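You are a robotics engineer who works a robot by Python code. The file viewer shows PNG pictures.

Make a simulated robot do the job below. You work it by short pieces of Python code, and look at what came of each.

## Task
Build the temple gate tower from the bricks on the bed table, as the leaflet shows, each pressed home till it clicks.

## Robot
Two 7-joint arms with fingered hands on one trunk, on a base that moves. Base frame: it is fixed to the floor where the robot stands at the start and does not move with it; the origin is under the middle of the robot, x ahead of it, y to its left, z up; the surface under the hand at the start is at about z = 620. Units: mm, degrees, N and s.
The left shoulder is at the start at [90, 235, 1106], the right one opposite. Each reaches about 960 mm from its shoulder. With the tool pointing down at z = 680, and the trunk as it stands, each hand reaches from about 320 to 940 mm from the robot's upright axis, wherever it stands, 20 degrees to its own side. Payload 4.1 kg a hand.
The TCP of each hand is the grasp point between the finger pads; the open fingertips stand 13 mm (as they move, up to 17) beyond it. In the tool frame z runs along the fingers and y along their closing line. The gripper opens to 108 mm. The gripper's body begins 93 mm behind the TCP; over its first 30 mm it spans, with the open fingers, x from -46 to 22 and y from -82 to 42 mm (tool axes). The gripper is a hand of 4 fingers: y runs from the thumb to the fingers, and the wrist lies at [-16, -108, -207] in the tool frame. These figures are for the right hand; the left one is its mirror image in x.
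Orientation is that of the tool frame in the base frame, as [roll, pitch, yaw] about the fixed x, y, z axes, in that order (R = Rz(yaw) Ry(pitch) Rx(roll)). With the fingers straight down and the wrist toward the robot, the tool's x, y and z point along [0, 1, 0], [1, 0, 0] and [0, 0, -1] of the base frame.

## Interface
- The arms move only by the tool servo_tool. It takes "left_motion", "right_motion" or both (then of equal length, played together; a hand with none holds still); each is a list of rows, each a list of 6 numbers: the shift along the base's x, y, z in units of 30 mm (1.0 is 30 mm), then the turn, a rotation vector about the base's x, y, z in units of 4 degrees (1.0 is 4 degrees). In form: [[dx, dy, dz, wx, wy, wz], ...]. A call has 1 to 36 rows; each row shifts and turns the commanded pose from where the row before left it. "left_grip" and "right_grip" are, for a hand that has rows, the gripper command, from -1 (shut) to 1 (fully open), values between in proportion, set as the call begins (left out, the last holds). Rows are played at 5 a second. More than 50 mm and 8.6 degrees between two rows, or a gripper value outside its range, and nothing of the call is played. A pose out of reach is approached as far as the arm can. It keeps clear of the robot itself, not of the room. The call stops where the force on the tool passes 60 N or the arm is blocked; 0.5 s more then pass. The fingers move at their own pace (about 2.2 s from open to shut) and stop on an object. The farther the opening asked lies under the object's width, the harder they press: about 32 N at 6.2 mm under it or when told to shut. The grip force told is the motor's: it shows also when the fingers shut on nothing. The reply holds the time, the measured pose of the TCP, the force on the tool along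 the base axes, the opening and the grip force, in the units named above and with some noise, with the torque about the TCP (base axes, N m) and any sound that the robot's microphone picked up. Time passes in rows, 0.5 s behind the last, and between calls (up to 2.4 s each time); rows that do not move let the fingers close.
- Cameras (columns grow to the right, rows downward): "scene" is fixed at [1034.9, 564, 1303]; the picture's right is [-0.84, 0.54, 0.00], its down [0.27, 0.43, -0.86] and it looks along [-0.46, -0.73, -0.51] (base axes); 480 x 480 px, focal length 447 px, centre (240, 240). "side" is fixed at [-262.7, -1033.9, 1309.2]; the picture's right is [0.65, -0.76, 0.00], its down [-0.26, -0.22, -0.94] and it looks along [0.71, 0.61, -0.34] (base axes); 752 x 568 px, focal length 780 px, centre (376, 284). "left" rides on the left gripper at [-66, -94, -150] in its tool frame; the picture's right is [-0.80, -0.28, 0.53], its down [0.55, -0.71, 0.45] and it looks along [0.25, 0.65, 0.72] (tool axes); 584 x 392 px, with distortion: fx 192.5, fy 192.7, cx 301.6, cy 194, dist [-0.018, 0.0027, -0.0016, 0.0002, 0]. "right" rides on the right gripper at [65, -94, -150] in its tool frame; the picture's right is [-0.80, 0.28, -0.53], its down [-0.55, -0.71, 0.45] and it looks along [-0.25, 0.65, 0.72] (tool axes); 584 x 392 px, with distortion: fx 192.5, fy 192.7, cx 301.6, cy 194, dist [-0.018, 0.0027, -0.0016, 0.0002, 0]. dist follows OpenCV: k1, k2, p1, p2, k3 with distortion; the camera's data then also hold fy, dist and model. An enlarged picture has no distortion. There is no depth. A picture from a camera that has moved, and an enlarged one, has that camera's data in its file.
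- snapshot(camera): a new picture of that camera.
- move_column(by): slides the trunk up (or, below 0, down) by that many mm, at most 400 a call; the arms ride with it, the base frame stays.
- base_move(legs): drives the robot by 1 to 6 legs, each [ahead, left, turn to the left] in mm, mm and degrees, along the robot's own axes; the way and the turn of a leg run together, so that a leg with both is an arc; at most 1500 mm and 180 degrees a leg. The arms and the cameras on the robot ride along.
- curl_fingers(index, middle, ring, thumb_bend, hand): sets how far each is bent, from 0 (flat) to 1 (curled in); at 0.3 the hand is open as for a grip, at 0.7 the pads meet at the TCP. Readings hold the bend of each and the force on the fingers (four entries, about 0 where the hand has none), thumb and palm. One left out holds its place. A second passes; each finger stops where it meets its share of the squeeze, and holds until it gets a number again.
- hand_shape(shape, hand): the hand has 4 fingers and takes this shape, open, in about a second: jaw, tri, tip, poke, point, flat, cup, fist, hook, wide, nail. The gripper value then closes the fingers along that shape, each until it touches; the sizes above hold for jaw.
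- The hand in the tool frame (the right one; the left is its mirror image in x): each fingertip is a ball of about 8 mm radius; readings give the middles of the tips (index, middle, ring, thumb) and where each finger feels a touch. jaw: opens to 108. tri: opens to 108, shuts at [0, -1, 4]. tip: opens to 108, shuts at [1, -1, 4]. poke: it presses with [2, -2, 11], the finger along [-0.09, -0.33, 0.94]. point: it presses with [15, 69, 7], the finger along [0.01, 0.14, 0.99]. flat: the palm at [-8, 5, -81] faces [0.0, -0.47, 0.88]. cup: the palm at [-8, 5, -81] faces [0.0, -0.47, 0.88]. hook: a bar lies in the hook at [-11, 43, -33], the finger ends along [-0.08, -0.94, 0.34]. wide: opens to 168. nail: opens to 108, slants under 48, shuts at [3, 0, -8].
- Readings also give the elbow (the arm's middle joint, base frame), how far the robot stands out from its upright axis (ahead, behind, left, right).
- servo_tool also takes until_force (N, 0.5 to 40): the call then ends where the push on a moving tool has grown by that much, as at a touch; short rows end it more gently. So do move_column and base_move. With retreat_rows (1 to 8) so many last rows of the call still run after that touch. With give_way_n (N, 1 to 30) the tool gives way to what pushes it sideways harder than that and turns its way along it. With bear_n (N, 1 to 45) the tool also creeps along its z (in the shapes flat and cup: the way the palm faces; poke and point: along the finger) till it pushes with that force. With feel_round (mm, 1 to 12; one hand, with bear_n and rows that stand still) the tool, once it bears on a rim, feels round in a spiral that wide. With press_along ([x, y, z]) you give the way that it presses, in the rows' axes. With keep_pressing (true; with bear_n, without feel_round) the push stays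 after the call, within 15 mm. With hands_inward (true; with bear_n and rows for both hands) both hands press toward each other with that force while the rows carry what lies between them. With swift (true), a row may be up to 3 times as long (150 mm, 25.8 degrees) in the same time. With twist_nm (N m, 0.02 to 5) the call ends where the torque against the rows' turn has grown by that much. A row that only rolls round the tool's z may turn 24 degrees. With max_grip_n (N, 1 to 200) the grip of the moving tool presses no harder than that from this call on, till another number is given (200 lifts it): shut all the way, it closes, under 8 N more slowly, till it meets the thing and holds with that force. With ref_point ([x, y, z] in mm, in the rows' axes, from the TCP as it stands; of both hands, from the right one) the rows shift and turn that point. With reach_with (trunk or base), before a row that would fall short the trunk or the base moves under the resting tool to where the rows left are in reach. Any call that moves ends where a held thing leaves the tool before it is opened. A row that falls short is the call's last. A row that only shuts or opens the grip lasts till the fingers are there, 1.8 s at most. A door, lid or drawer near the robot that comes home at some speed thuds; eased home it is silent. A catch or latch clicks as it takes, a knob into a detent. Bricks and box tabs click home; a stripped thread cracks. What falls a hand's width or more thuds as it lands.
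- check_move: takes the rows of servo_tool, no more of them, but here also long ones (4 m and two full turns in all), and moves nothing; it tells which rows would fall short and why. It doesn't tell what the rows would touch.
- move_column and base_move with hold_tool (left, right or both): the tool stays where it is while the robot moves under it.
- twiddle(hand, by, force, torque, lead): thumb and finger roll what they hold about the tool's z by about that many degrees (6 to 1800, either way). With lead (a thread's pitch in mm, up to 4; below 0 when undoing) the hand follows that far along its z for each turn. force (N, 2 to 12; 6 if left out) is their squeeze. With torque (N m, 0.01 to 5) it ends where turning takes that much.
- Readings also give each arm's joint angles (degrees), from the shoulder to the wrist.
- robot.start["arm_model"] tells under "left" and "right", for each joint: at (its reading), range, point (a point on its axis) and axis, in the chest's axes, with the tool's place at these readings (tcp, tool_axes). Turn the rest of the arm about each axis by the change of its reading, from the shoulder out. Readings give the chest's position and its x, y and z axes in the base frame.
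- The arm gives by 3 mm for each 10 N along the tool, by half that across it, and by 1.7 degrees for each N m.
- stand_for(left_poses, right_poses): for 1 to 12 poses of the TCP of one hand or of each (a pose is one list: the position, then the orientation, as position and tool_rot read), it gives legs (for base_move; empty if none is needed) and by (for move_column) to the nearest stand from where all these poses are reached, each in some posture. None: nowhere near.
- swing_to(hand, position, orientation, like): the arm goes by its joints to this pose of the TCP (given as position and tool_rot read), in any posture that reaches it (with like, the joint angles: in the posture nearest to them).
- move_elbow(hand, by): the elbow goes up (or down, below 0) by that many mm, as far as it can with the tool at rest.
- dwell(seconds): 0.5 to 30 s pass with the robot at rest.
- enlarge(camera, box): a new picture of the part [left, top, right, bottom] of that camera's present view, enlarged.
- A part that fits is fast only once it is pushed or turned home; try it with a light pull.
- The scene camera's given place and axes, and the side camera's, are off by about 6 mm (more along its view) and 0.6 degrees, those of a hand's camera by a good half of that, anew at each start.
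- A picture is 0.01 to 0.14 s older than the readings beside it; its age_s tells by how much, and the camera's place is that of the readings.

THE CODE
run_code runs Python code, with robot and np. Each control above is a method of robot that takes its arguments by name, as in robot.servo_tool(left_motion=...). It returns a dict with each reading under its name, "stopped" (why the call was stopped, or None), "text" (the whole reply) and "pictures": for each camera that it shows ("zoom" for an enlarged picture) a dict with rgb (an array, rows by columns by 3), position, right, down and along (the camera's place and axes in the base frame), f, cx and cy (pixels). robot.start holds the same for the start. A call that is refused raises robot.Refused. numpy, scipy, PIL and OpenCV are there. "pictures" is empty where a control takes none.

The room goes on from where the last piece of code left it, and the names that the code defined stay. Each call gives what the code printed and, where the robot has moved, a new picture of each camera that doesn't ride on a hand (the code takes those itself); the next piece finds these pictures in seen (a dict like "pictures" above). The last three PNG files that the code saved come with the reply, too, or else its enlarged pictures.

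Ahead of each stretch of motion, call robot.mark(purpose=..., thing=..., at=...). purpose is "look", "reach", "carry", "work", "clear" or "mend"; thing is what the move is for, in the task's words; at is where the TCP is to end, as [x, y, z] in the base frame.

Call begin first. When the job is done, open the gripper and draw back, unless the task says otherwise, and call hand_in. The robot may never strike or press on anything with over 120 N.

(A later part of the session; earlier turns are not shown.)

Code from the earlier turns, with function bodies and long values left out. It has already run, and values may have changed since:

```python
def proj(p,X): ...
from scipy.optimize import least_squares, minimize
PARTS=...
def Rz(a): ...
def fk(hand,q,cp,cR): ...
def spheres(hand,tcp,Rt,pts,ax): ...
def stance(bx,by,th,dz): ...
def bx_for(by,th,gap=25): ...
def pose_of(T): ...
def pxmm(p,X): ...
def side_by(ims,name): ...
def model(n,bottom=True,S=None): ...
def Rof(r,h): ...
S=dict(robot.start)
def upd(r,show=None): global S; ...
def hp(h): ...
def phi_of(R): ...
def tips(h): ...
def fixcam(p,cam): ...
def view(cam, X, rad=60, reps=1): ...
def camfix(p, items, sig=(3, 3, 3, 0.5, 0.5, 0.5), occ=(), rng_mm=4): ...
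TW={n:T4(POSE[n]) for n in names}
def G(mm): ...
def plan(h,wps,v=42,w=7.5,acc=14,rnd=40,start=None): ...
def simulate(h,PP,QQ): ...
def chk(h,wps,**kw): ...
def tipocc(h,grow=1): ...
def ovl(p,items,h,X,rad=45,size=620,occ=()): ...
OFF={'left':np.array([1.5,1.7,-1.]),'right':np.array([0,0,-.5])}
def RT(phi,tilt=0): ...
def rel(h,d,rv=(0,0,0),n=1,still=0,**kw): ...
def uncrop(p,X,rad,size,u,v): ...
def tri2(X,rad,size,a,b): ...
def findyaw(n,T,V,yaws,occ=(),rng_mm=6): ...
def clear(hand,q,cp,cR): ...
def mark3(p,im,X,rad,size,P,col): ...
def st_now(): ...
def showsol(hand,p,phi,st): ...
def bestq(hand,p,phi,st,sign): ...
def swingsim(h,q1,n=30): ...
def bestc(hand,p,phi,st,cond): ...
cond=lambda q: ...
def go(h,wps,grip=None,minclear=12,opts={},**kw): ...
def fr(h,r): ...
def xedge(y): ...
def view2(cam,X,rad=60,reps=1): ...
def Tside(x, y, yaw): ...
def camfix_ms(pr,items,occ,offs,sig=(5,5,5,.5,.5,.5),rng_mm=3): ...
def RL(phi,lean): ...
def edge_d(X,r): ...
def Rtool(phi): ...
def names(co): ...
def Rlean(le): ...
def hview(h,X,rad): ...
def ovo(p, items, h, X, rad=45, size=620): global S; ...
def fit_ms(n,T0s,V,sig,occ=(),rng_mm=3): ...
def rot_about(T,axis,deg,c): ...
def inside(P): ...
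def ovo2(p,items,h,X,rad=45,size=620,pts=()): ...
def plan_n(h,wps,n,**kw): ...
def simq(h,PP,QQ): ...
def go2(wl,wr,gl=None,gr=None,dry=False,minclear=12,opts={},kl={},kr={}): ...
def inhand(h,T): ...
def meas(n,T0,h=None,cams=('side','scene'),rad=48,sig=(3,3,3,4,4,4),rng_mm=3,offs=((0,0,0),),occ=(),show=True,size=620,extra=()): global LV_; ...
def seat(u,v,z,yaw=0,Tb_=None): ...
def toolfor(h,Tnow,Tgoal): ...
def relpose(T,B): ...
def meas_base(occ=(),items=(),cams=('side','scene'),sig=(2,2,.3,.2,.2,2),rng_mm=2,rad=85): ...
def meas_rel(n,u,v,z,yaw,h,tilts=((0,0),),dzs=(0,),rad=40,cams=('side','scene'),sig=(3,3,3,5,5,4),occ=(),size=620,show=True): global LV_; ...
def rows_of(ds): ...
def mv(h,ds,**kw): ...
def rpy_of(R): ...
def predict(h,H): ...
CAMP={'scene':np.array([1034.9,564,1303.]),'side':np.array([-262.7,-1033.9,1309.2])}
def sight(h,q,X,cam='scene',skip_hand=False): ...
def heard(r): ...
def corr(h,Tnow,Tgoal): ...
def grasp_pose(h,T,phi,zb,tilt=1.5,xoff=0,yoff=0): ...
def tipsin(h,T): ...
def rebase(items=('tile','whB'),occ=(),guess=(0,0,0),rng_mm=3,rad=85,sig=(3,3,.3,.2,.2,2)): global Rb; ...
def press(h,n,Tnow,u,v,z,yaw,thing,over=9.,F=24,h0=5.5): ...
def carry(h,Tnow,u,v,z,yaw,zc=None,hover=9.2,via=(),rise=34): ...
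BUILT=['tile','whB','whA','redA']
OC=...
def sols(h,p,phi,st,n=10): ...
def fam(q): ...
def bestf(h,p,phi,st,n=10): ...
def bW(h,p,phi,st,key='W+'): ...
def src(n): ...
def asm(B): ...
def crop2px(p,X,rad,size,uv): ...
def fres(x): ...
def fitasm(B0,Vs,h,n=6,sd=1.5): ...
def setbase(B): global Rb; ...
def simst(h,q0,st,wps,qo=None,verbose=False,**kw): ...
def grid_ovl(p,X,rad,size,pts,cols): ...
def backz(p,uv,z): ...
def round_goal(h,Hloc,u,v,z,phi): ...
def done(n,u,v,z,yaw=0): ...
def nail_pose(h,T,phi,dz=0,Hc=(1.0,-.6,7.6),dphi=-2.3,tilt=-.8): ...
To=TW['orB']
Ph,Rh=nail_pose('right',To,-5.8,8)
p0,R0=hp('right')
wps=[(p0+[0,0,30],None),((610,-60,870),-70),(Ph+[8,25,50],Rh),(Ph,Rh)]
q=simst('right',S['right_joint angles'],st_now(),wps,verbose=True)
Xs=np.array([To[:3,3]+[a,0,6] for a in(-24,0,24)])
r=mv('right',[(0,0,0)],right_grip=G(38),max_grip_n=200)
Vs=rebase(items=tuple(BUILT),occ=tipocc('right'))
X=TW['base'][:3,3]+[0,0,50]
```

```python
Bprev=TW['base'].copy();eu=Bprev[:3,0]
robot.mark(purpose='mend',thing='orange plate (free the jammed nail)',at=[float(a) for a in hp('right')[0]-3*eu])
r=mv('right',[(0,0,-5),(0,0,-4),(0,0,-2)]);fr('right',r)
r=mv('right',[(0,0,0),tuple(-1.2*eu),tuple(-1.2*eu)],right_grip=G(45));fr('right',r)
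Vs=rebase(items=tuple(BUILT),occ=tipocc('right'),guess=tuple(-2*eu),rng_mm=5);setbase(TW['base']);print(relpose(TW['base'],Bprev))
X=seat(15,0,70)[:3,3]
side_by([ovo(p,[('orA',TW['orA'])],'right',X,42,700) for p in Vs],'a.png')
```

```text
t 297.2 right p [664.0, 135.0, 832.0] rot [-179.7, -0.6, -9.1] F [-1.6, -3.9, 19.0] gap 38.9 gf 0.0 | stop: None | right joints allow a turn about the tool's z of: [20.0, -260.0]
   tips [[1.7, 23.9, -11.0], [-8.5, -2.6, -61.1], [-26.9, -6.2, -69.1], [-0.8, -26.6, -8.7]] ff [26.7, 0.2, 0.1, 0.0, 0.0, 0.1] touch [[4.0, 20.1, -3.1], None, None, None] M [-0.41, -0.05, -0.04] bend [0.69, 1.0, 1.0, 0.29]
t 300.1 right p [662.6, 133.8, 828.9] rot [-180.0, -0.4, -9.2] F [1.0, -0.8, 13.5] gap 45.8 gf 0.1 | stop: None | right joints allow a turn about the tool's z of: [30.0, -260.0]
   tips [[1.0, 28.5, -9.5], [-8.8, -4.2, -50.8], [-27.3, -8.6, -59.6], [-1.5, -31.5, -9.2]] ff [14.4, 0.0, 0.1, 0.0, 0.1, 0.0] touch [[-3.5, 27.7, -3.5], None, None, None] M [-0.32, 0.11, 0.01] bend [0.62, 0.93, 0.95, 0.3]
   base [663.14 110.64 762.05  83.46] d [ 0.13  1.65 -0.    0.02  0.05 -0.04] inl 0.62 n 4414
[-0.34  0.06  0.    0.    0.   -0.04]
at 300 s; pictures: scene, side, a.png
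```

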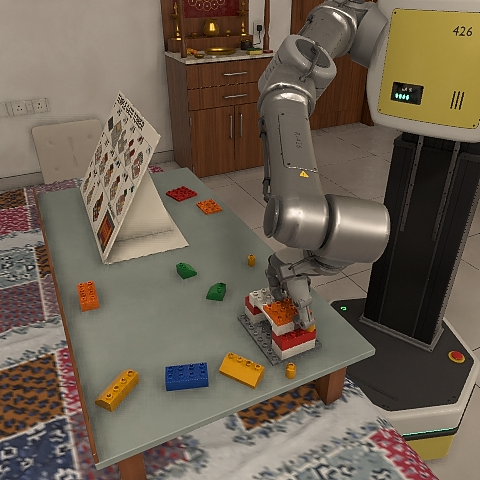

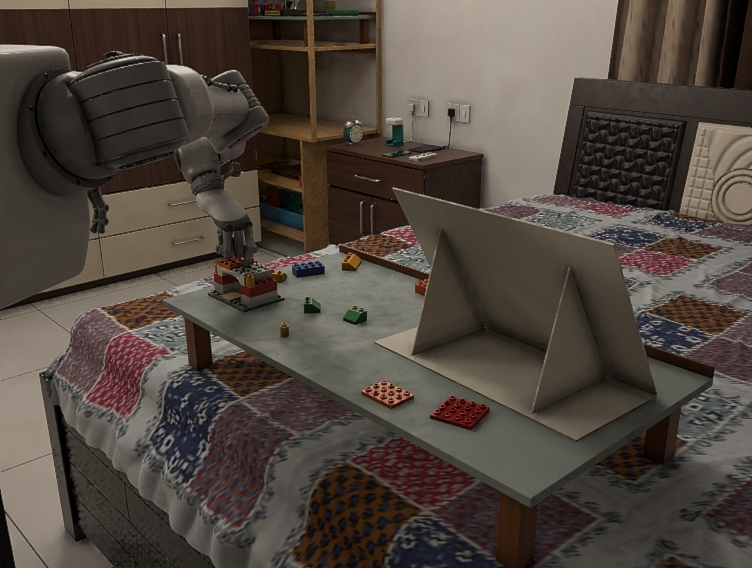

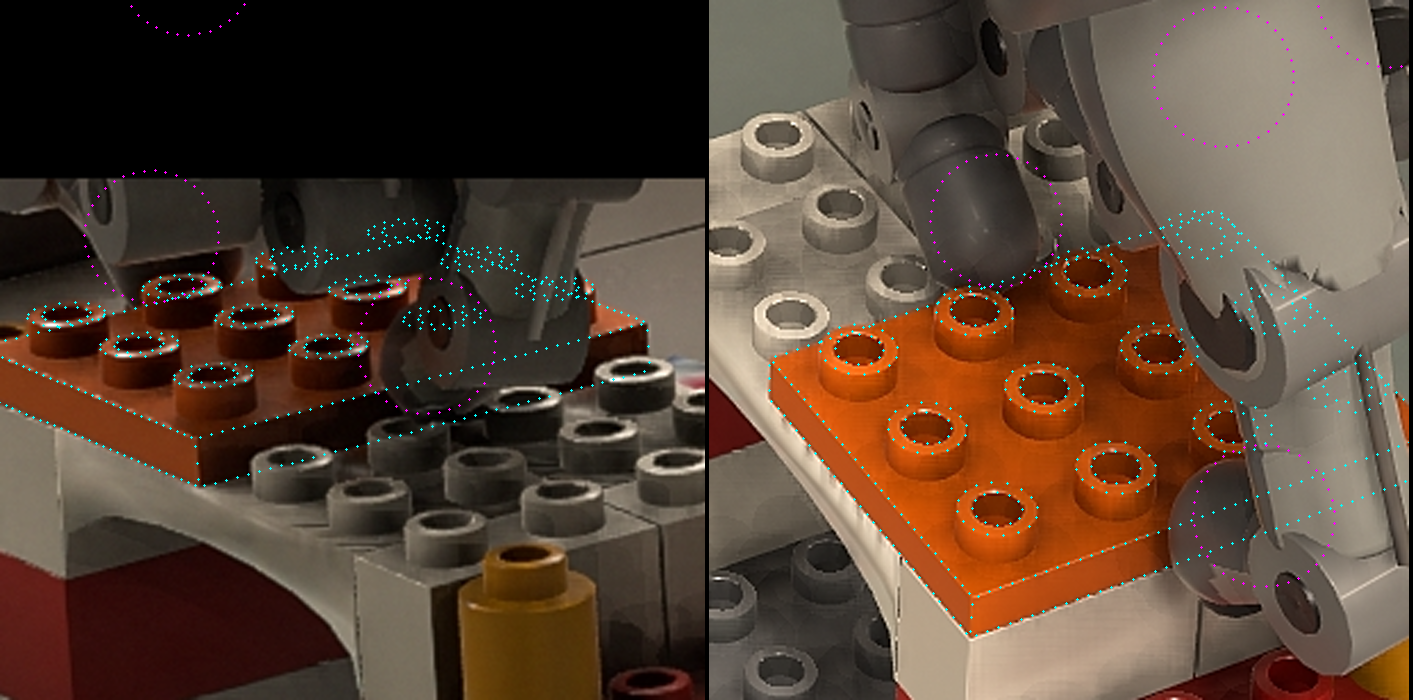

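```python
import time
def score(h,p,phi,st,key):
    o=bestf(h,p,phi,st,n=6);return o.get(key,(None,))[0]
tw=lambda u,z: seat(u,0,z)[:3,3]+[0,0,18]
Lt=[('yelA',-64),('yelB',30),('blue',-25),('grA',44.5),('grB',88.7),('grB',-91.3),('orBr',-10)]
Rt_=[('orB',-8),('orB',-98),('redP',7),('redP',-83),('grA',-135.5),('grB',-91.3),('orBr',-10)]
t0=time.time()
for by,th,dz in [(-76,-7,80),(-76,5,80),(-76,-18,80)]:
    st=(bx_for(by,th),by,th,dz);print('stance',np.round(st))
    print('  L',[(n,ph,score('left',TW[n][:3,3]+[0,0,18],ph,st,'N-')) for n,ph in Lt])
    print('  R',[(n,ph,score('right',TW[n][:3,3]+[0,0,12],ph,st,'W+')) for n,ph in Rt_])
    print('  tower R',[(ph,score('right',tw(-24,64),ph,st,'W+')) for ph in(-7,-97)],'L',[(ph,score('left',tw(0,90),ph,st,'N-')) for ph in(-7,-97,83)],round(time.time()-t0))
```

```text
stance [ 78. -76.  -7.  80.]
  L [('yelA', -64, 85), ('yelB', 30, 108), ('blue', -25, 89), ('grA', 44.5, 84), ('grB', 88.7, -32), ('grB', -91.3, 76), ('orBr', -10, 37)]
  R [('orB', -8, 54), ('orB', -98, 61), ('redP', 7, 57), ('redP', -83, 49), ('grA', -135.5, None), ('grB', -91.3, 78), ('orBr', -10, -17)]
  tower R [(-7, 95), (-97, None)] L [(-7, 55), (-97, 138), (83, None)] 2
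stance [ 57. -76.   5.  80.]
  L [('yelA', -64, 85), ('yelB', 30, None), ('blue', -25, 89), ('grA', 44.5, 89), ('grB', 88.7, None), ('grB', -91.3, 76), ('orBr', -10, None)]
  R [('orB', -8, 53), ('orB', -98, 62), ('redP', 7, 57), ('redP', -83, 49), ('grA', -135.5, None), ('grB', -91.3, 78), ('orBr', -10, 19)]
  tower R [(-7, 131), (-97, 39)] L [(-7, 99), (-97, 151), (83, 30)] 3
stance [ 60. -76. -18.  80.]
  L [('yelA', -64, 86), ('yelB', 30, 106), ('blue', -25, 89), ('grA', 44.5, 80), ('grB', 88.7, None), ('grB', -91.3, 76), ('orBr', -10, 37)]
  R [('orB', -8, 71), ('orB', -98, 61), ('redP', 7, 57), ('redP', -83, 54), ('grA', -135.5, None), ('grB', -91.3, None), ('orBr', -10, None)]
  tower R [(-7, 38), (-97, None)] L [(-7, 41), (-97, 124), (83, 18)] 5
at 300 s; pictures: none, as the robot has not moved
```

```python
stA=(70,-76,-7,81);stB=st_now()
for st in (stA,(74,-76,-8,81),(66,-76,-3,81)):
    print(st,[(ph,score('left',TW['grA'][:3,3]+[0,0,18],ph,st,'N-')) for ph in(-135.5,-120,-105)],'yelB',score('left',TW['yelB'][:3,3]+[0,0,18],30,st,'N-'),'orBr',score('left',TW['orBr'][:3,3]+[0,0,18],-10,st,'N-'))
def toB(p,a=stA,b=stB):
    return np.r_[(Rz(b[2]-a[2])@np.r_[p[0]-a[0],p[1]-a[1],0])[:2]+b[:2],p[2]]
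dth=stB[2]-stA[2]
qR=np.array(S['right_joint angles']);qL=np.array(S['left_joint angles']);p0,R0=hp('right')
for ph0,ph1 in((-79,10.5),(-113,-23.5)):
    print('---',ph0)
    PB=toB(np.array([527,-370,850.]));print(PB)
    q=simst('right',qR,stB,[(p0+[0,0,35],None),(PB+[20,80,15],ph0+dth-8),(PB,ph0+dth)])
    print([round(clear('right',q,*stance(*(np.array(stB)*(1-f)+np.array(stA)*f)))) for f in np.linspace(0,1,7)])
    q=simst('right',q,stA,[((527,-370,770),ph0)])
    Xs=np.array([TW['orB'][:3,3]+[0,a,6] for a in(-24,0,24)]);print([sight('right',q,Xs,c,True) for c in('scene','side')])
    q=simst('right',q,stA,[((527,-370,800),ph0),((560,-250,860),ph0+20),((658,75,862),ph1),((660,87,835),ph1)])
    qRt=q
for Pk,ph in(((720,290,900),-30),((690,310,890),-40),((660,320,890),-30)):
    PkB=toB(np.array(Pk,float));q=simst('left',qL,stB,[(PkB,ph+dth)]);print(Pk,PkB.round())
    cp,cR=stance(*stA);C,r_=spheres('left',*fk('left',q,cp,cR));Co,ro=spheres('right',*fk('right',qRt,cp,cR))
    print('  to right',(np.linalg.norm(C[:,None]-Co[None],axis=2)-r_[:,None]-ro[None]).min().round())
    a=CAMP['scene'];o=[]
    for x in [seat(u,v,64)[:3,3] for u in(-48,48) for v in(-32,32)]:
        d=x-a;t=np.clip((C-a)@d/(d@d),0,1);o.append((np.linalg.norm(C-a-t[:,None]*d,axis=1)-r_).min().round())
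    print('  sight',o)
```

```text
(70, -76, -7, 81) [(-135.5, 92), (-120, 81), (-105, 72)] yelB 108 orBr 37
(74, -76, -8, 81) [(-135.5, 92), (-120, 81), (-105, 72)] yelB 108 orBr 37
(66, -76, -3, 81) [(-135.5, 92), (-120, 82), (-105, 72)] yelB 110 orBr 37
--- -79
[ 590.47 -132.21  850.  ]
11 rows ok True clear 118.0 margin 10.0 other 999.0 q [  98.   47. -117.  114. -106.   83.  -19.] elbow [ 591. -282. 1287.]
[130, 118, 106, 99, 92, 91, 94]
5 rows ok True clear 89.0 margin 28.0 other 999.0 q [  90.   41. -119.  108. -111.   80.  -16.] elbow [ 478. -489. 1224.]
[90, 268]
17 rows ok True clear 89.0 margin 25.0 other 999.0 q [ 102.    2. -103.   72. -115.   53.  -91.] elbow [ 506. -220. 1227.]
--- -113
[ 590.47 -132.21  850.  ]
10 rows ok True clear 118.0 margin 10.0 other 999.0 q [  92.   47. -112.  102.  -88.   90.   -4.] elbow [ 596. -290. 1254.]
[124, 100, 77, 54, 30, 28, 32]
5 rows ok True clear 27.0 margin 25.0 other 999.0 q [  86.   42. -114.   96.  -93.   86.   -3.] elbow [ 474. -500. 1196.]
[31, 291]
17 rows ok True clear 29.0 margin 16.0 other 999.0 q [ 101.   -7. -101.   59. -108.   74.  -70.] elbow [ 488. -166. 1205.]
7 rows ok True clear 287.0 margin 10.0 other 999.0 q [ 21.  78. -26. 113.  70. -53.  14.] elbow [  16.  554. 1110.]
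(720, 290, 900) [466. 544. 900.]
  to right 70.0
  sight [np.float64(55.0), np.float64(26.0), np.float64(24.0), np.float64(-17.0)]
7 rows ok True clear 287.0 margin 10.0 other 999.0 q [ 17.  83. -25. 113.  84. -47.  -4.] elbow [ -11.  555. 1139.]
(690, 310, 890) [431. 549. 890.]
  to right 103.0
  sight [np.float64(90.0), np.float64(58.0), np.float64(55.0), np.float64(15.0)]
8 rows ok True clear 287.0 margin 10.0 other 999.0 q [  6.  87. -20. 120.  71. -43.  15.] elbow [ -47.  549. 1153.]
(660, 320, 890) [399. 544. 890.]
  to right 102.0
  sight [np.float64(121.0), np.float64(87.0), np.float64(88.0), np.float64(46.0)]
at 300 s; pictures: none, as the robot has not moved
```

```python
p0,R0=hp('right');print(p0,st_now(),BUILT)
PB=toB(np.array([527,-370,850.]));PkB=toB(np.array([690,310,890.]))
wr=[(p0+[0,0,40],None),(PB+[20,80,15],-79+dth-8),(PB,-79+dth)];wl=[(PkB,-40+dth)]
go2(wl,wr,dry=True,kr=dict(acc=11))
robot.mark(purpose='reach',thing='second orange plate',at=[float(a) for a in PB])
r=go2(wl,wr,kr=dict(acc=11));fr('right',r)
x,y,th,_=st_now();dturn=-6.8-th
d=Rz(-(th+dturn/2))@np.array([69.5-x,-76.-y,0]);print(d,dturn)
r=robot.base_move(legs=[[float(d[0]),float(d[1]),float(dturn)]]);upd(r,'right');upd(r,'left');print(st_now(),r['stopped'])
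Vs=rebase(items=tuple(BUILT));setbase(TW['base'])
X=TW['base'][:3,3]+[0,0,40]
side_by([ovl(p,asm(TW['base']),None,X,90,700) for p in Vs],'a.png')
```

```text
[662.6 133.8 828.9] (50.1, -74.9, 19.7, np.float64(86.5)) ['tile', 'whB', 'whA', 'redA', 'redB', 'archA', 'archB', 'r3', 'r4', 'orA']
12 rows [('left', 283, True, 11, [17.0, 83.0, -25.0, 113.0, 83.0, -48.0, -3.0]), ('right', 114, True, 10, [98.0, 47.0, -117.0, 114.0, -106.0, 83.0, -20.0])] other 151
every row is in reach
left fingertips at the last pose, as now bent (base frame): [[464.0, 530.0, 886.0], [468.0, 548.0, 886.0], [431.0, 575.0, 950.0], [397.0, 559.0, 887.0]]
right fingertips at the last pose, as now bent (base frame): [[609.0, -154.0, 854.0], [582.0, -135.0, 895.0], [565.0, -143.0,
12 rows [('left', 283, True, 11, [17.0, 83.0, -25.0, 113.0, 83.0, -48.0, -3.0]), ('right', 114, True, 10, [98.0, 47.0, -117.0, 114.0, -106.0, 83.0, -20.0])] other 151
t 303.7 left p [429.9, 548.5, 888.5] rot [180.0, 0.1, 77.0] F [0.9, 0.4, -0.7] gap 56.3 gf 0.1 | stop: None | left joints allow a turn about the tool's z of: [180.0, -150.0] right joints allow a turn about the tool's z of: [240.0, -170.0]
t 303.7 right p [590.3, -130.5, 842.6] rot [-178.8, 0.4, 38.0] F [0.0, -0.2, 0.5] gap 46.9 gf 0.1 | stop: None | left joints allow a turn about the tool's z of: [180.0, -150.0] right joints allow a turn about the tool's z of: [240.0, -170.0]
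   err [0.7 0.  1.5] [ 0.2 -1.7  7.4] [15.9, 83.2, -23.3, 113.2, 82.8, -48.0, -2.9] [97.8, 47.3, -116.9, 114.4, -105.8, 82.6, -19.9]
   tips [[0.5, 29.4, -8.2], [-8.8, -4.2, -50.8], [-27.3, -8.6, -59.6], [-1.5, -31.5, -9.2]] ff [0.0, 0.0, 0.0, 0.0, 0.1, 0.0] touch None M [0.02, -0.02, 0.01] bend [0.59, 0.93, 0.95, 0.31]
[19.15 -3.27  0.  ] -26.5
t 305.5 right p [528.0, -368.3, 845.4] rot [-178.9, 0.2, 11.4] F [0.3, 0.0, -0.3] gap 46.9 gf 0.0 | stop: None | 
t 305.5 left p [688.3, 312.5, 889.6] rot [-179.9, 0.0, 50.5] F [-0.1, 0.8, 0.0] gap 56.3 gf 0.1 | stop: None | 
(68.1, -74.5, -6.9, np.float64(83.70000000000005)) None
   base [662.31 109.9  762.04  83.51] d [-0.83 -0.74 -0.01 -0.    0.04  0.05] inl 0.66 n 5045
at 306 s; pictures: scene, side, a.png
```

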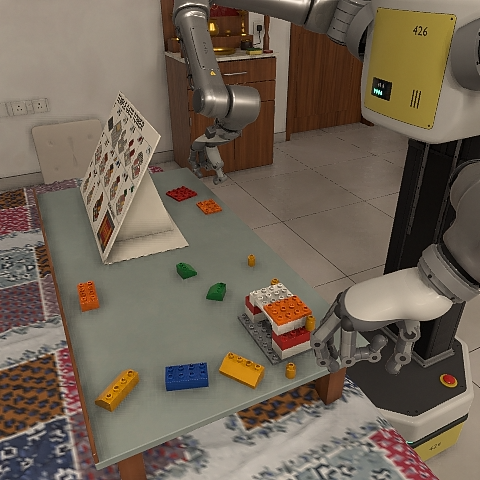

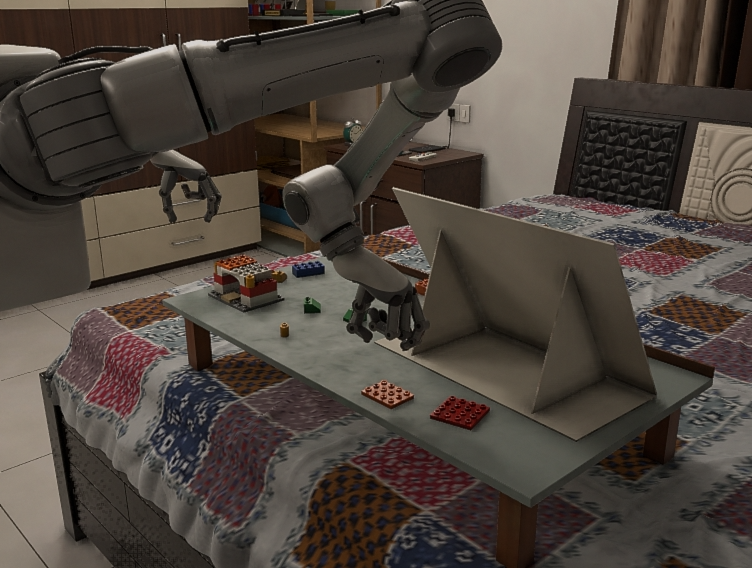

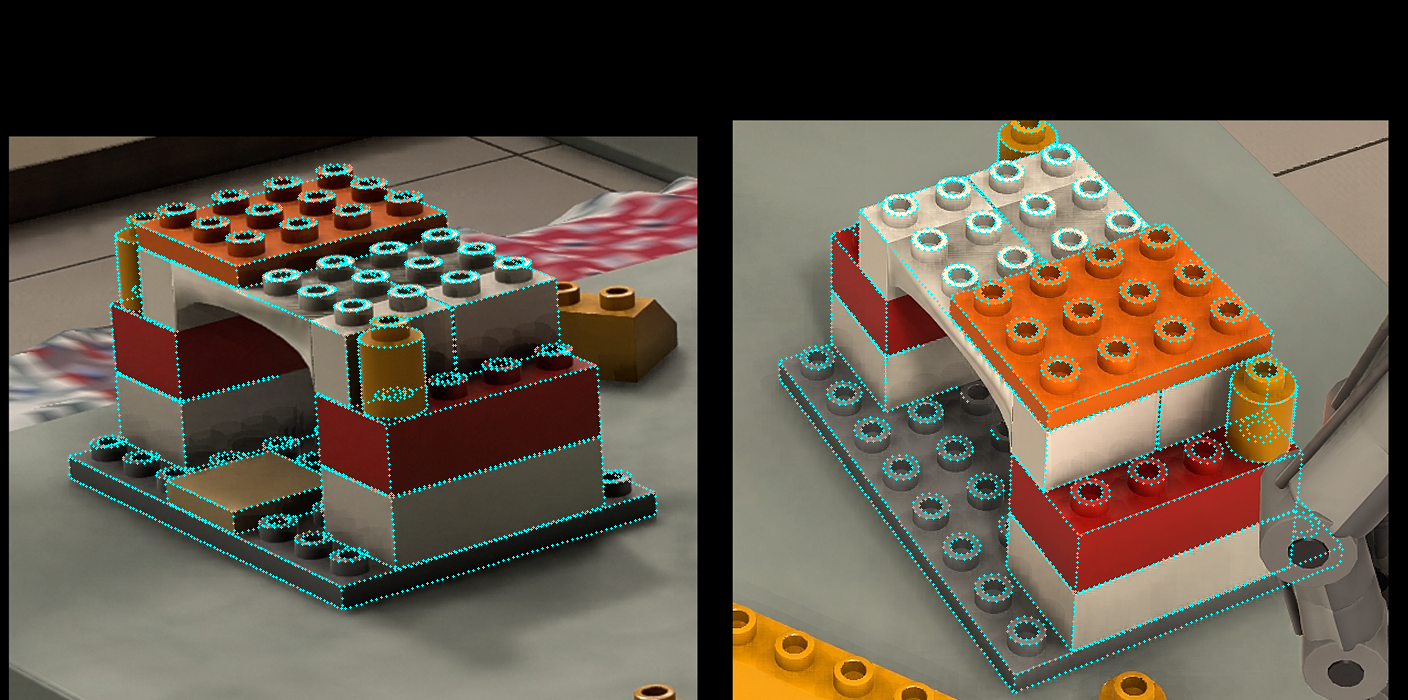

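```python
To=meas('orB',TW['orB'],None,rad=50,sig=(2,2,.1,.1,.1,2),show=False);TW['orB']=To
yaw=pose_of(To)[3];phn=yaw-180+16.7
Ph,Rh=nail_pose('right',To,phn,10.5)
robot.mark(purpose='reach',thing='second orange plate',at=[float(a) for a in Ph-[0,0,10]])
r=go('right',[(Ph,Rh)],grip=52,v=25,acc=10);fr('right',r)
U=meas('orB',To,'right',rad=48,sig=(2,2,.1,.1,.1,2),size=750)
```

```text
orB at [ 527.56 -369.77  762.07] rpy [-0.  -0.  84.2] inl 0.79 n 1083
t 306.9 right p [525.0, -370.8, 779.8] rot [-179.1, 0.0, 8.7] F [-0.3, -1.0, 0.0] gap 51.4 gf 0.0 | stop: None | right joints allow a turn about the tool's z of: [360.0, -180.0]
   err [ 0.07 -1.12  0.96] q [90.5, 43.1, -118.1, 109.1, -110.0, 80.9, -15.4] clear 88 sim 85
   tips [[0.4, 33.1, -5.9], [-8.8, -4.2, -50.8], [-27.3, -8.6, -59.6], [-1.8, -33.9, -7.3]] ff [0.1, 0.0, 0.0, 0.0, 0.1, 0.0] touch None M [0.03, -0.02, 0.0] bend [0.56, 0.93, 0.95, 0.26]
   orB at [ 527.56 -369.79  762.07] rpy [ 0.   0.  84.2] inl 0.72 n 958
   tips in part [[-31.8, -7.7, 22.5], [1.3, 10.4, 68.0], [32.4, 11.2, 25.0]]
at 307 s; pictures: scene, side, a.png
```

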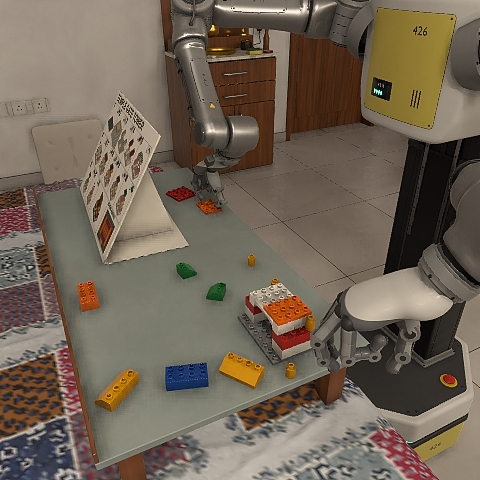

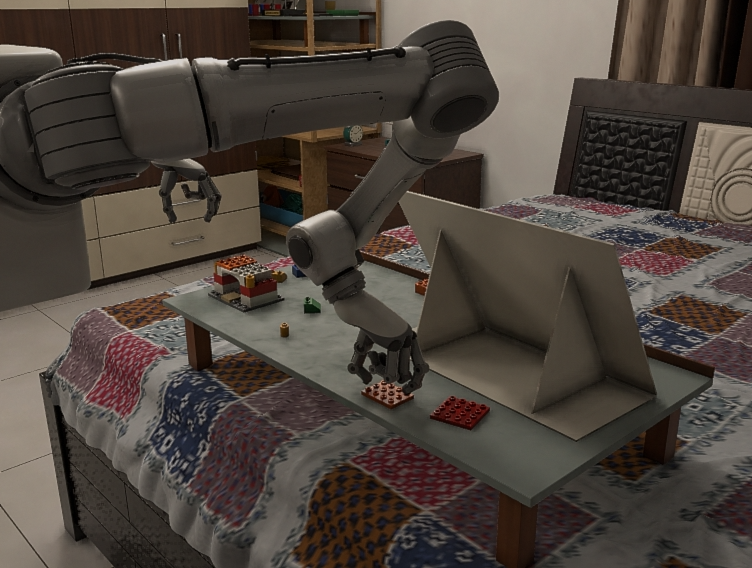

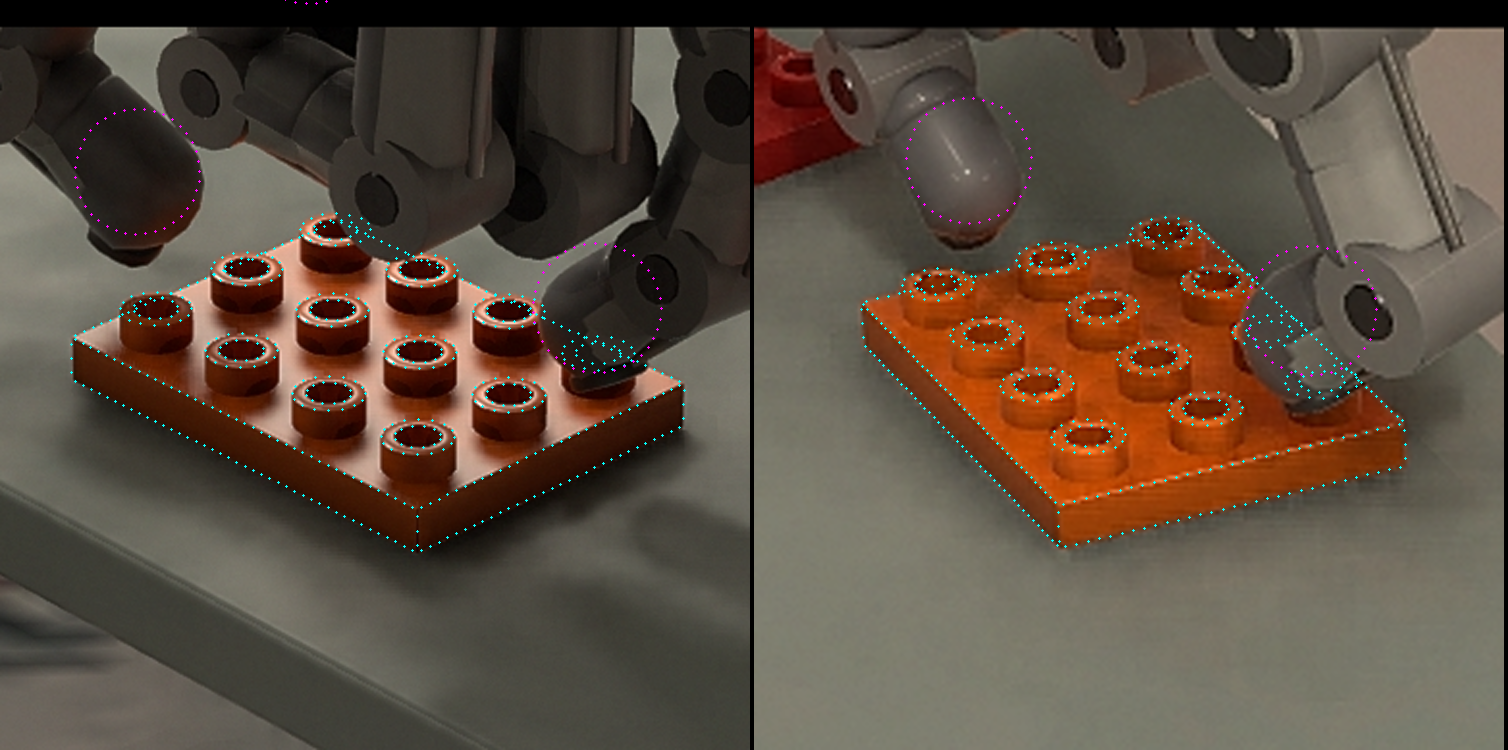

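```python
def tri2(Vs,X,rad,size,uvs,T):
    o=[]
    for pair in uvs:
        px=[crop2px(p,X,rad,size,uv) for p,uv in zip(Vs,pair)]
        f=lambda Y: np.concatenate([(proj(p,Y)[0]-q)/pxmm(p,X) for p,q in zip(Vs,px)])
        s=least_squares(f,X);L=(s.x-T[:3,3])@T[:3,:3];print('  ',L.round(1),'res',np.abs(s.fun).max().round(2));o.append(L)
    return np.array(o)
def Xm(n,T): return T[:3,3]+T[:3,2]*PARTS[n][2]*.6
print('index ball, thumb ball, index nail, thumb nail')
L=tri2(LV_,Xm('orB',To),48,750,[((598,313),(206,175)),((140,178),(549,335)),((572,378),(216,246)),((148,259),(545,403))],To)
```

```text
index ball, thumb ball, index nail, thumb nail
   [-31.   -9.1  21. ] res 0.2
   [34.1  9.2 22.7] res 0.0
   [-28.3  -8.4  11.5] res 1.05
   [31.9  9.6 12.2] res 0.26
at 307 s; pictures: none, as the robot has not moved
```

```python
ex=To[:3,0];ax=hp('right')[1][:,0]
r=mv('right',[tuple(-1.5*ex+[0,0,-1.5])+tuple(ax*1.3),(0,0,-2.5),(0,0,-2),(0,0,-1.2)],until_force=4);fr('right',r)
U=meas('orB',To,'right',rad=48,sig=(2,2,.3,.3,.3,2),size=750)
```

```text
t 308.4 right p [525.5, -372.4, 774.6] rot [-178.0, -0.1, 8.6] F [-0.6, -0.6, -0.1] gap 51.8 gf 0.0 | stop: stopped in row 4 (right hand): the force on the tool changed by as much as was asked; the commanded pose now lies on the row's line, as far along as the tool got | right joints allow a turn about the tool's z of: [360.0, -180.0] stopped in row 4 (right hand): the force on the tool changed by as much as was asked; the commanded pose now lies on the row's line, as far along as the tool got
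   tips [[0.2, 33.6, -6.6], [-8.8, -4.2, -50.8], [-27.3, -8.6, -59.6], [-1.8, -33.9, -7.3]] ff [0.0, 0.1, 0.1, 0.0, 0.4, 0.0] touch [None, None, None, [-6.9, -29.7, 2.2]] M [0.0, -0.02, 0.0] bend [0.55, 0.93, 0.95, 0.31]
   orB at [ 527.54 -369.79  762.07] rpy [ 0.1 -0.  84.2] inl 0.70 n 906
   tips in part [[-34.0, -8.2, 17.4], [-1.2, 9.6, 62.8], [30.8, 10.4, 20.4]]
at 308 s; pictures: scene, side, a.png
```

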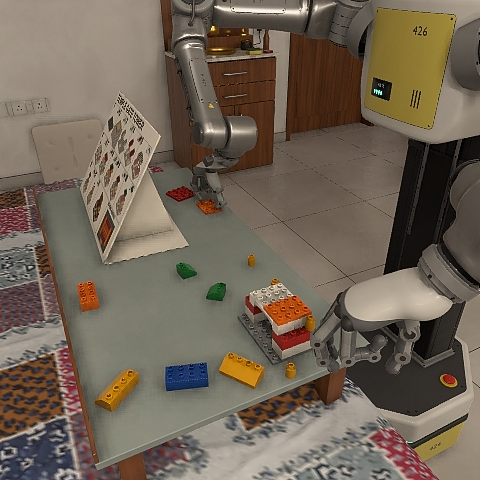

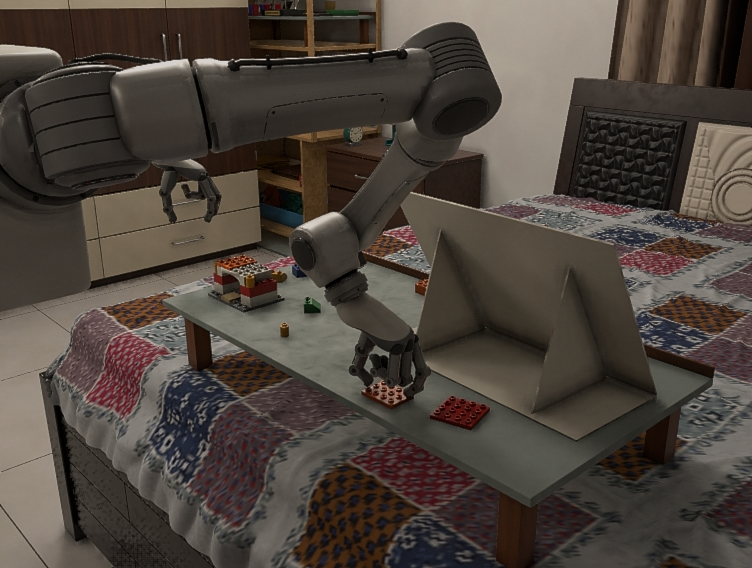

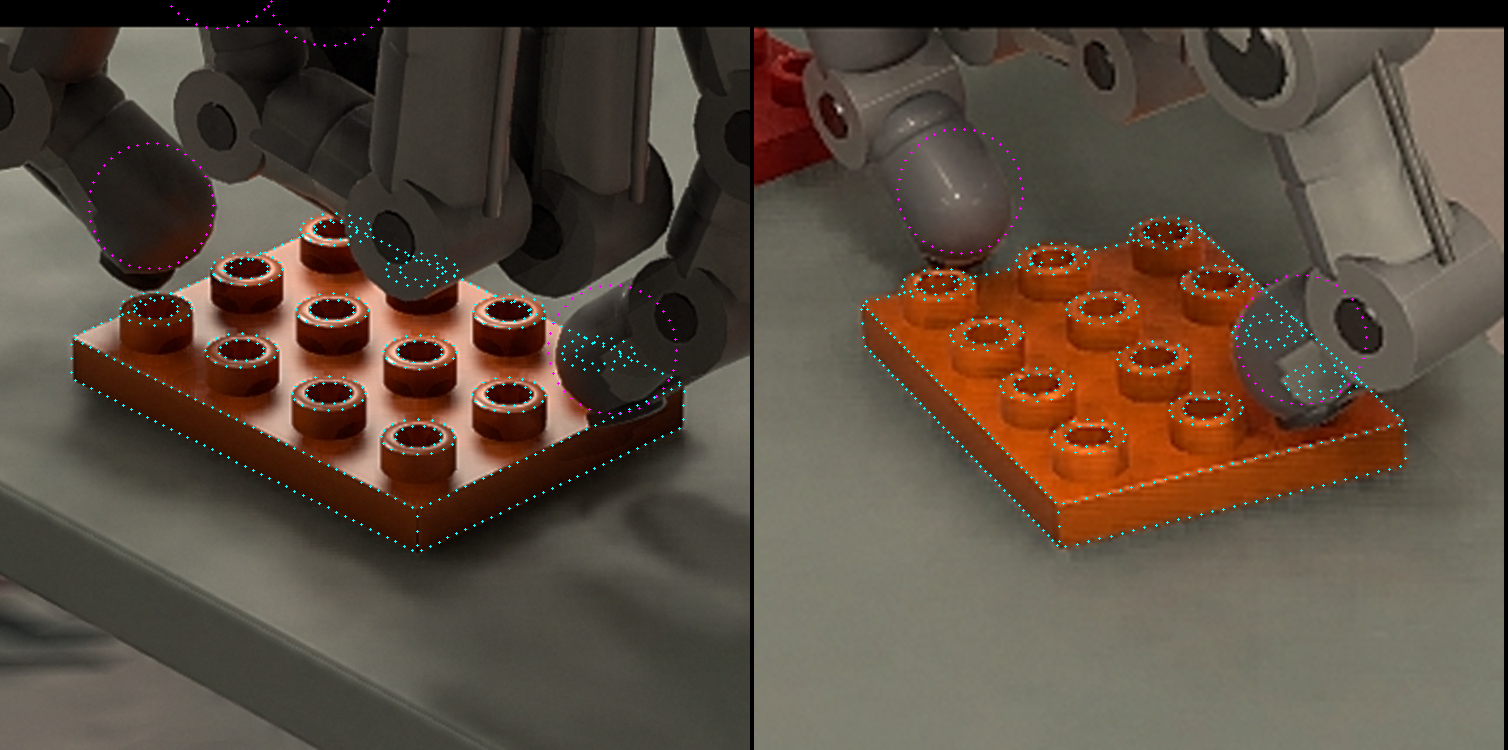

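```python
L=tri2(LV_,Xm('orB',To),48,750,[((615,346),(201,200)),((152,206),(541,352))],To)
p,R=hp('right');print(((p+OFF['right']+R@np.array([-6.9,-29.7,2.2]))-To[:3,3])@To[:3,:3])
Vs=[hview('right',Xm('orB',To),45)]
side_by([ovo(Vs[0],[('orB',To)],'right',Xm('orB',To),45,800)],'a.png')
```

```text
[-33.1  -9.6  16.8] res 0.17
   [31.9  9.  19.5] res 0.05
[25.74 14.41 10.76]
at 308 s; pictures: a.png
```

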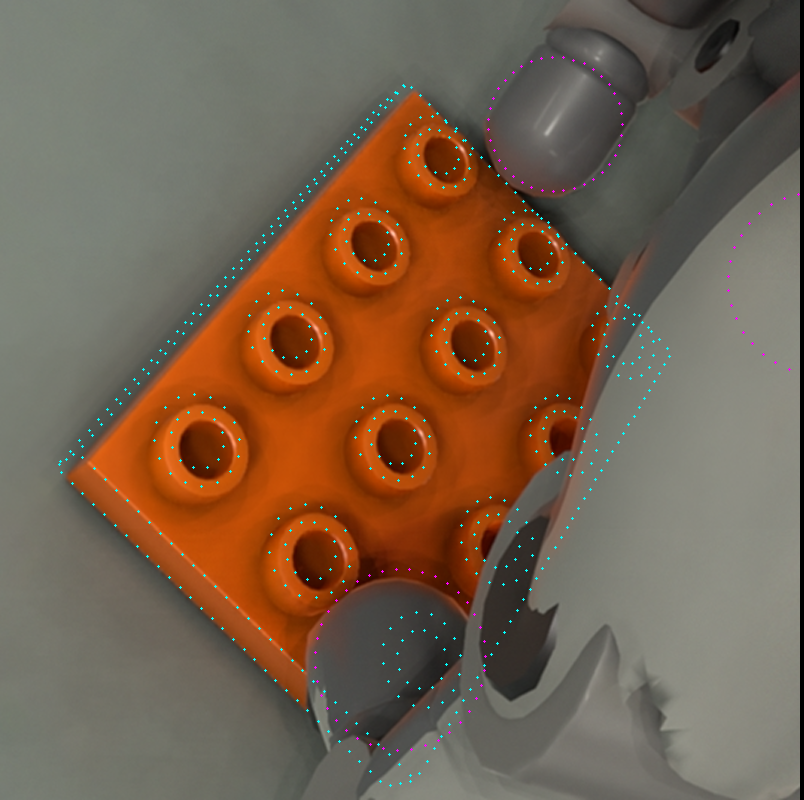

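```python
ax=hp('right')[1][:,0]
r=mv('right',[tuple(.9*ex+[0,0,.4])+(0,0,-2.),(0,0,-1)+tuple(-ax*2.4),(0,0,-1.5),(0,0,-1.2),(0,0,-1.)],until_force=4);fr('right',r)
U=meas('orB',To,'right',rad=48,sig=(2,2,.3,.3,.3,2),size=750)
```

```text
t 310.0 right p [524.8, -371.9, 773.0] rot [179.6, 0.0, 6.4] F [0.8, 0.2, 0.7] gap 51.9 gf 0.1 | stop: stopped in row 5 (right hand): the force on the tool changed by as much as was asked; the commanded pose now lies on the row's line, as far along as the tool got | right joints allow a turn about the tool's z of: [360.0, -80.0] stopped in row 5 (right hand): the force on the tool changed by as much as was asked; the commanded pose now lies on the row's line, as far along as the tool got
   tips [[0.2, 33.6, -6.6], [-8.8, -4.2, -50.8], [-27.3, -8.6, -59.6], [-1.8, -33.9, -7.3]] ff [0.2, 0.0, 0.0, 0.1, 0.3, 0.0] touch [None, None, None, [0.2, -31.6, 2.3]] M [0.0, 0.01, -0.02] bend [0.55, 0.93, 0.95, 0.31]
   orB at [ 527.41 -370.35  762.08] rpy [ 0.  -0.  84.4] inl 0.71 n 878
   tips in part [[-33.1, -6.2, 17.2], [2.3, 10.5, 61.1], [32.5, 9.8, 17.4]]
at 310 s; pictures: scene, side, a.png
```

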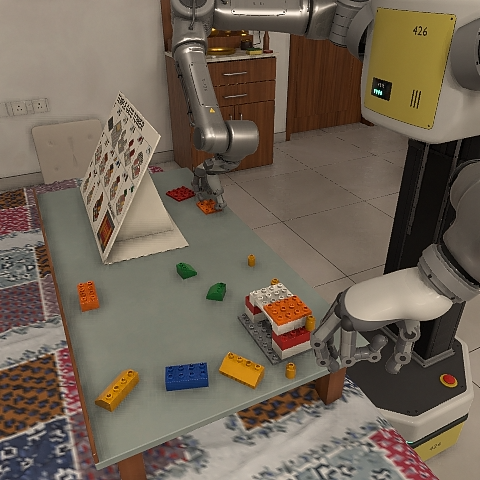

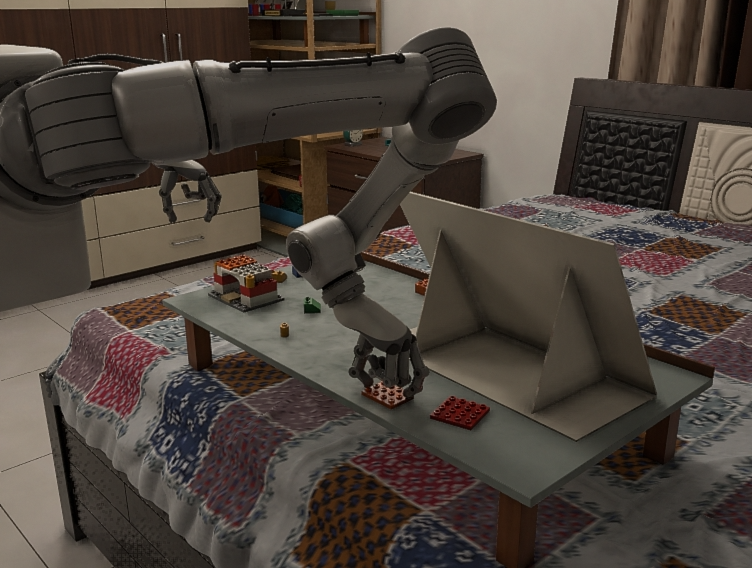

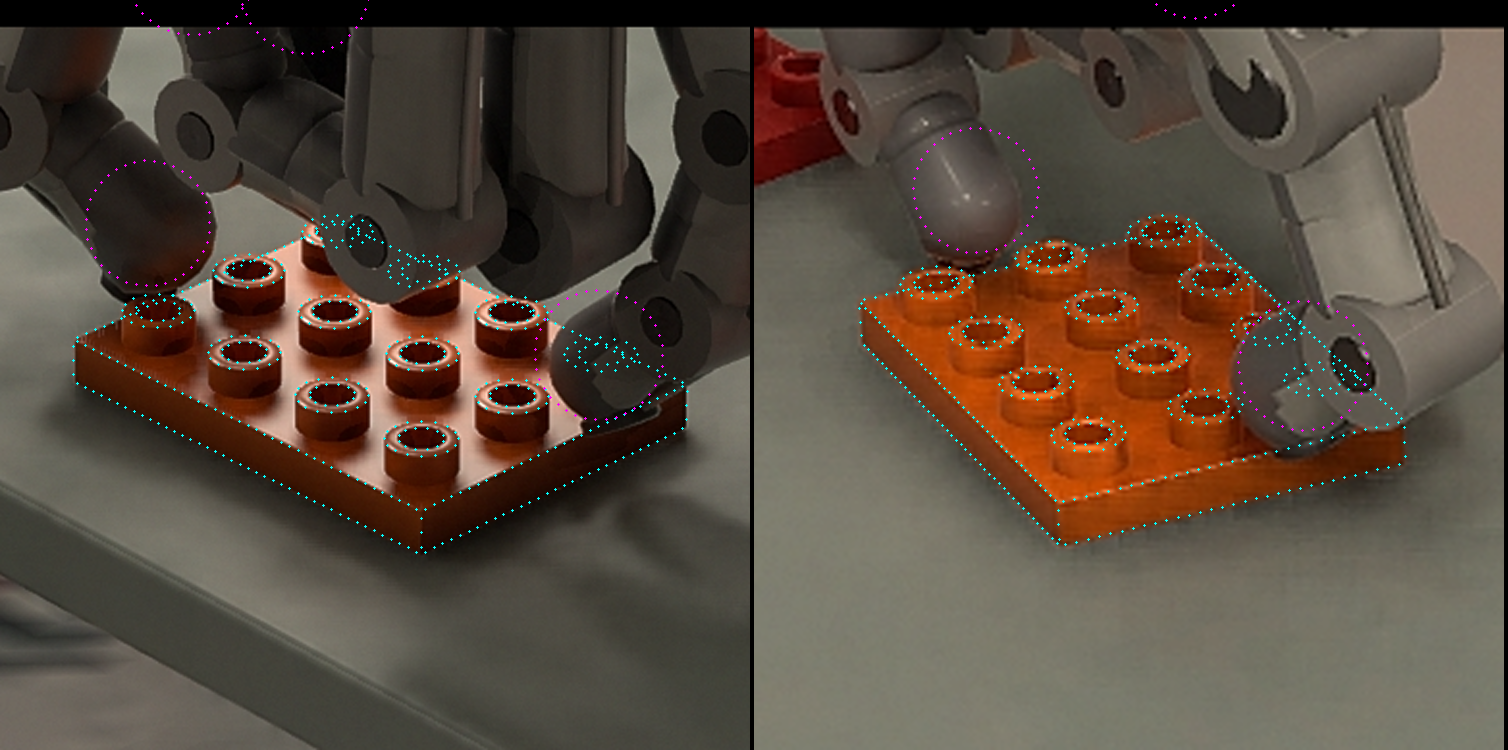

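```python
r=mv('right',[(0,0,-1.0),(0,0,-.8)],right_grip=G(40),max_grip_n=5);fr('right',r)
U=meas('orB',U,'right',rad=48,sig=(2,2,.3,.3,.3,3),size=750)
if min(S['right_finger forces'][0],S['right_finger forces'][4])>1.5:
    robot.mark(purpose='carry',thing='second orange plate',at=[float(a) for a in seat(-24,0,64)[:3,3]+[0,0,8]])
    r=mv('right',[(0,0,3),(0,0,6),(0,0,6)]);fr('right',r)
    T1=U.copy();T1[2,3]+=13
    U=meas('orB',T1,'right',rad=48,sig=(2,2,3,5,5,3),size=750,offs=((0,0,0),(0,0,-3),(0,0,-13)))
```

```text
t 310.9 right p [524.8, -371.7, 772.5] rot [179.7, 0.0, 6.6] F [0.2, -1.2, 4.4] gap 51.1 gf 5.0 | stop: None | right joints allow a turn about the tool's z of: [360.0, -80.0]
   tips [[0.4, 32.3, -5.9], [-9.0, -4.3, -53.8], [-26.6, -8.3, -62.1], [-2.5, -32.7, -7.8]] ff [4.1, 0.0, 0.1, 0.0, 5.7, 0.0] touch [[3.7, 31.9, 3.6], None, None, [0.9, -27.8, 0.4]] M [0.09, -0.01, 0.0] bend [0.55, 0.95, 0.96, 0.31]
   orB at [ 527.01 -369.67  762.43] rpy [-0.   0.6 85.2] inl 0.68 n 842
   tips in part [[-32.5, -6.2, 15.2], [1.3, 10.3, 63.3], [30.6, 9.5, 17.4]]
t 311.9 right p [525.4, -371.9, 786.7] rot [179.7, 0.1, 6.6] F [0.1, 0.7, 0.3] gap 51.9 gf 4.7 | stop: None | right joints allow a turn about the tool's z of: [360.0, -180.0]
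   tips [[0.3, 31.2, -6.2], [-9.1, -2.7, -61.6], [-27.8, -6.1, -68.6], [-1.8, -32.0, -7.4]] ff [3.2, 0.1, 0.0, 0.0, 4.1, 0.0] touch [[3.2, 31.0, 2.7], None, None, [-0.1, -29.3, 2.7]] M [0.0, -0.01, 0.02] bend [0.56, 1.0, 1.0, 0.31]
   orB at [ 525.94 -368.48  774.85] rpy [ 0.7  2.  85.7] inl 0.69 n 872
   tips in part [[-33.2, -7.2, 16.5], [-3.3, 9.0, 72.7], [28.4, 6.8, 19.4]]
at 312 s; pictures: scene, side, a.png
```

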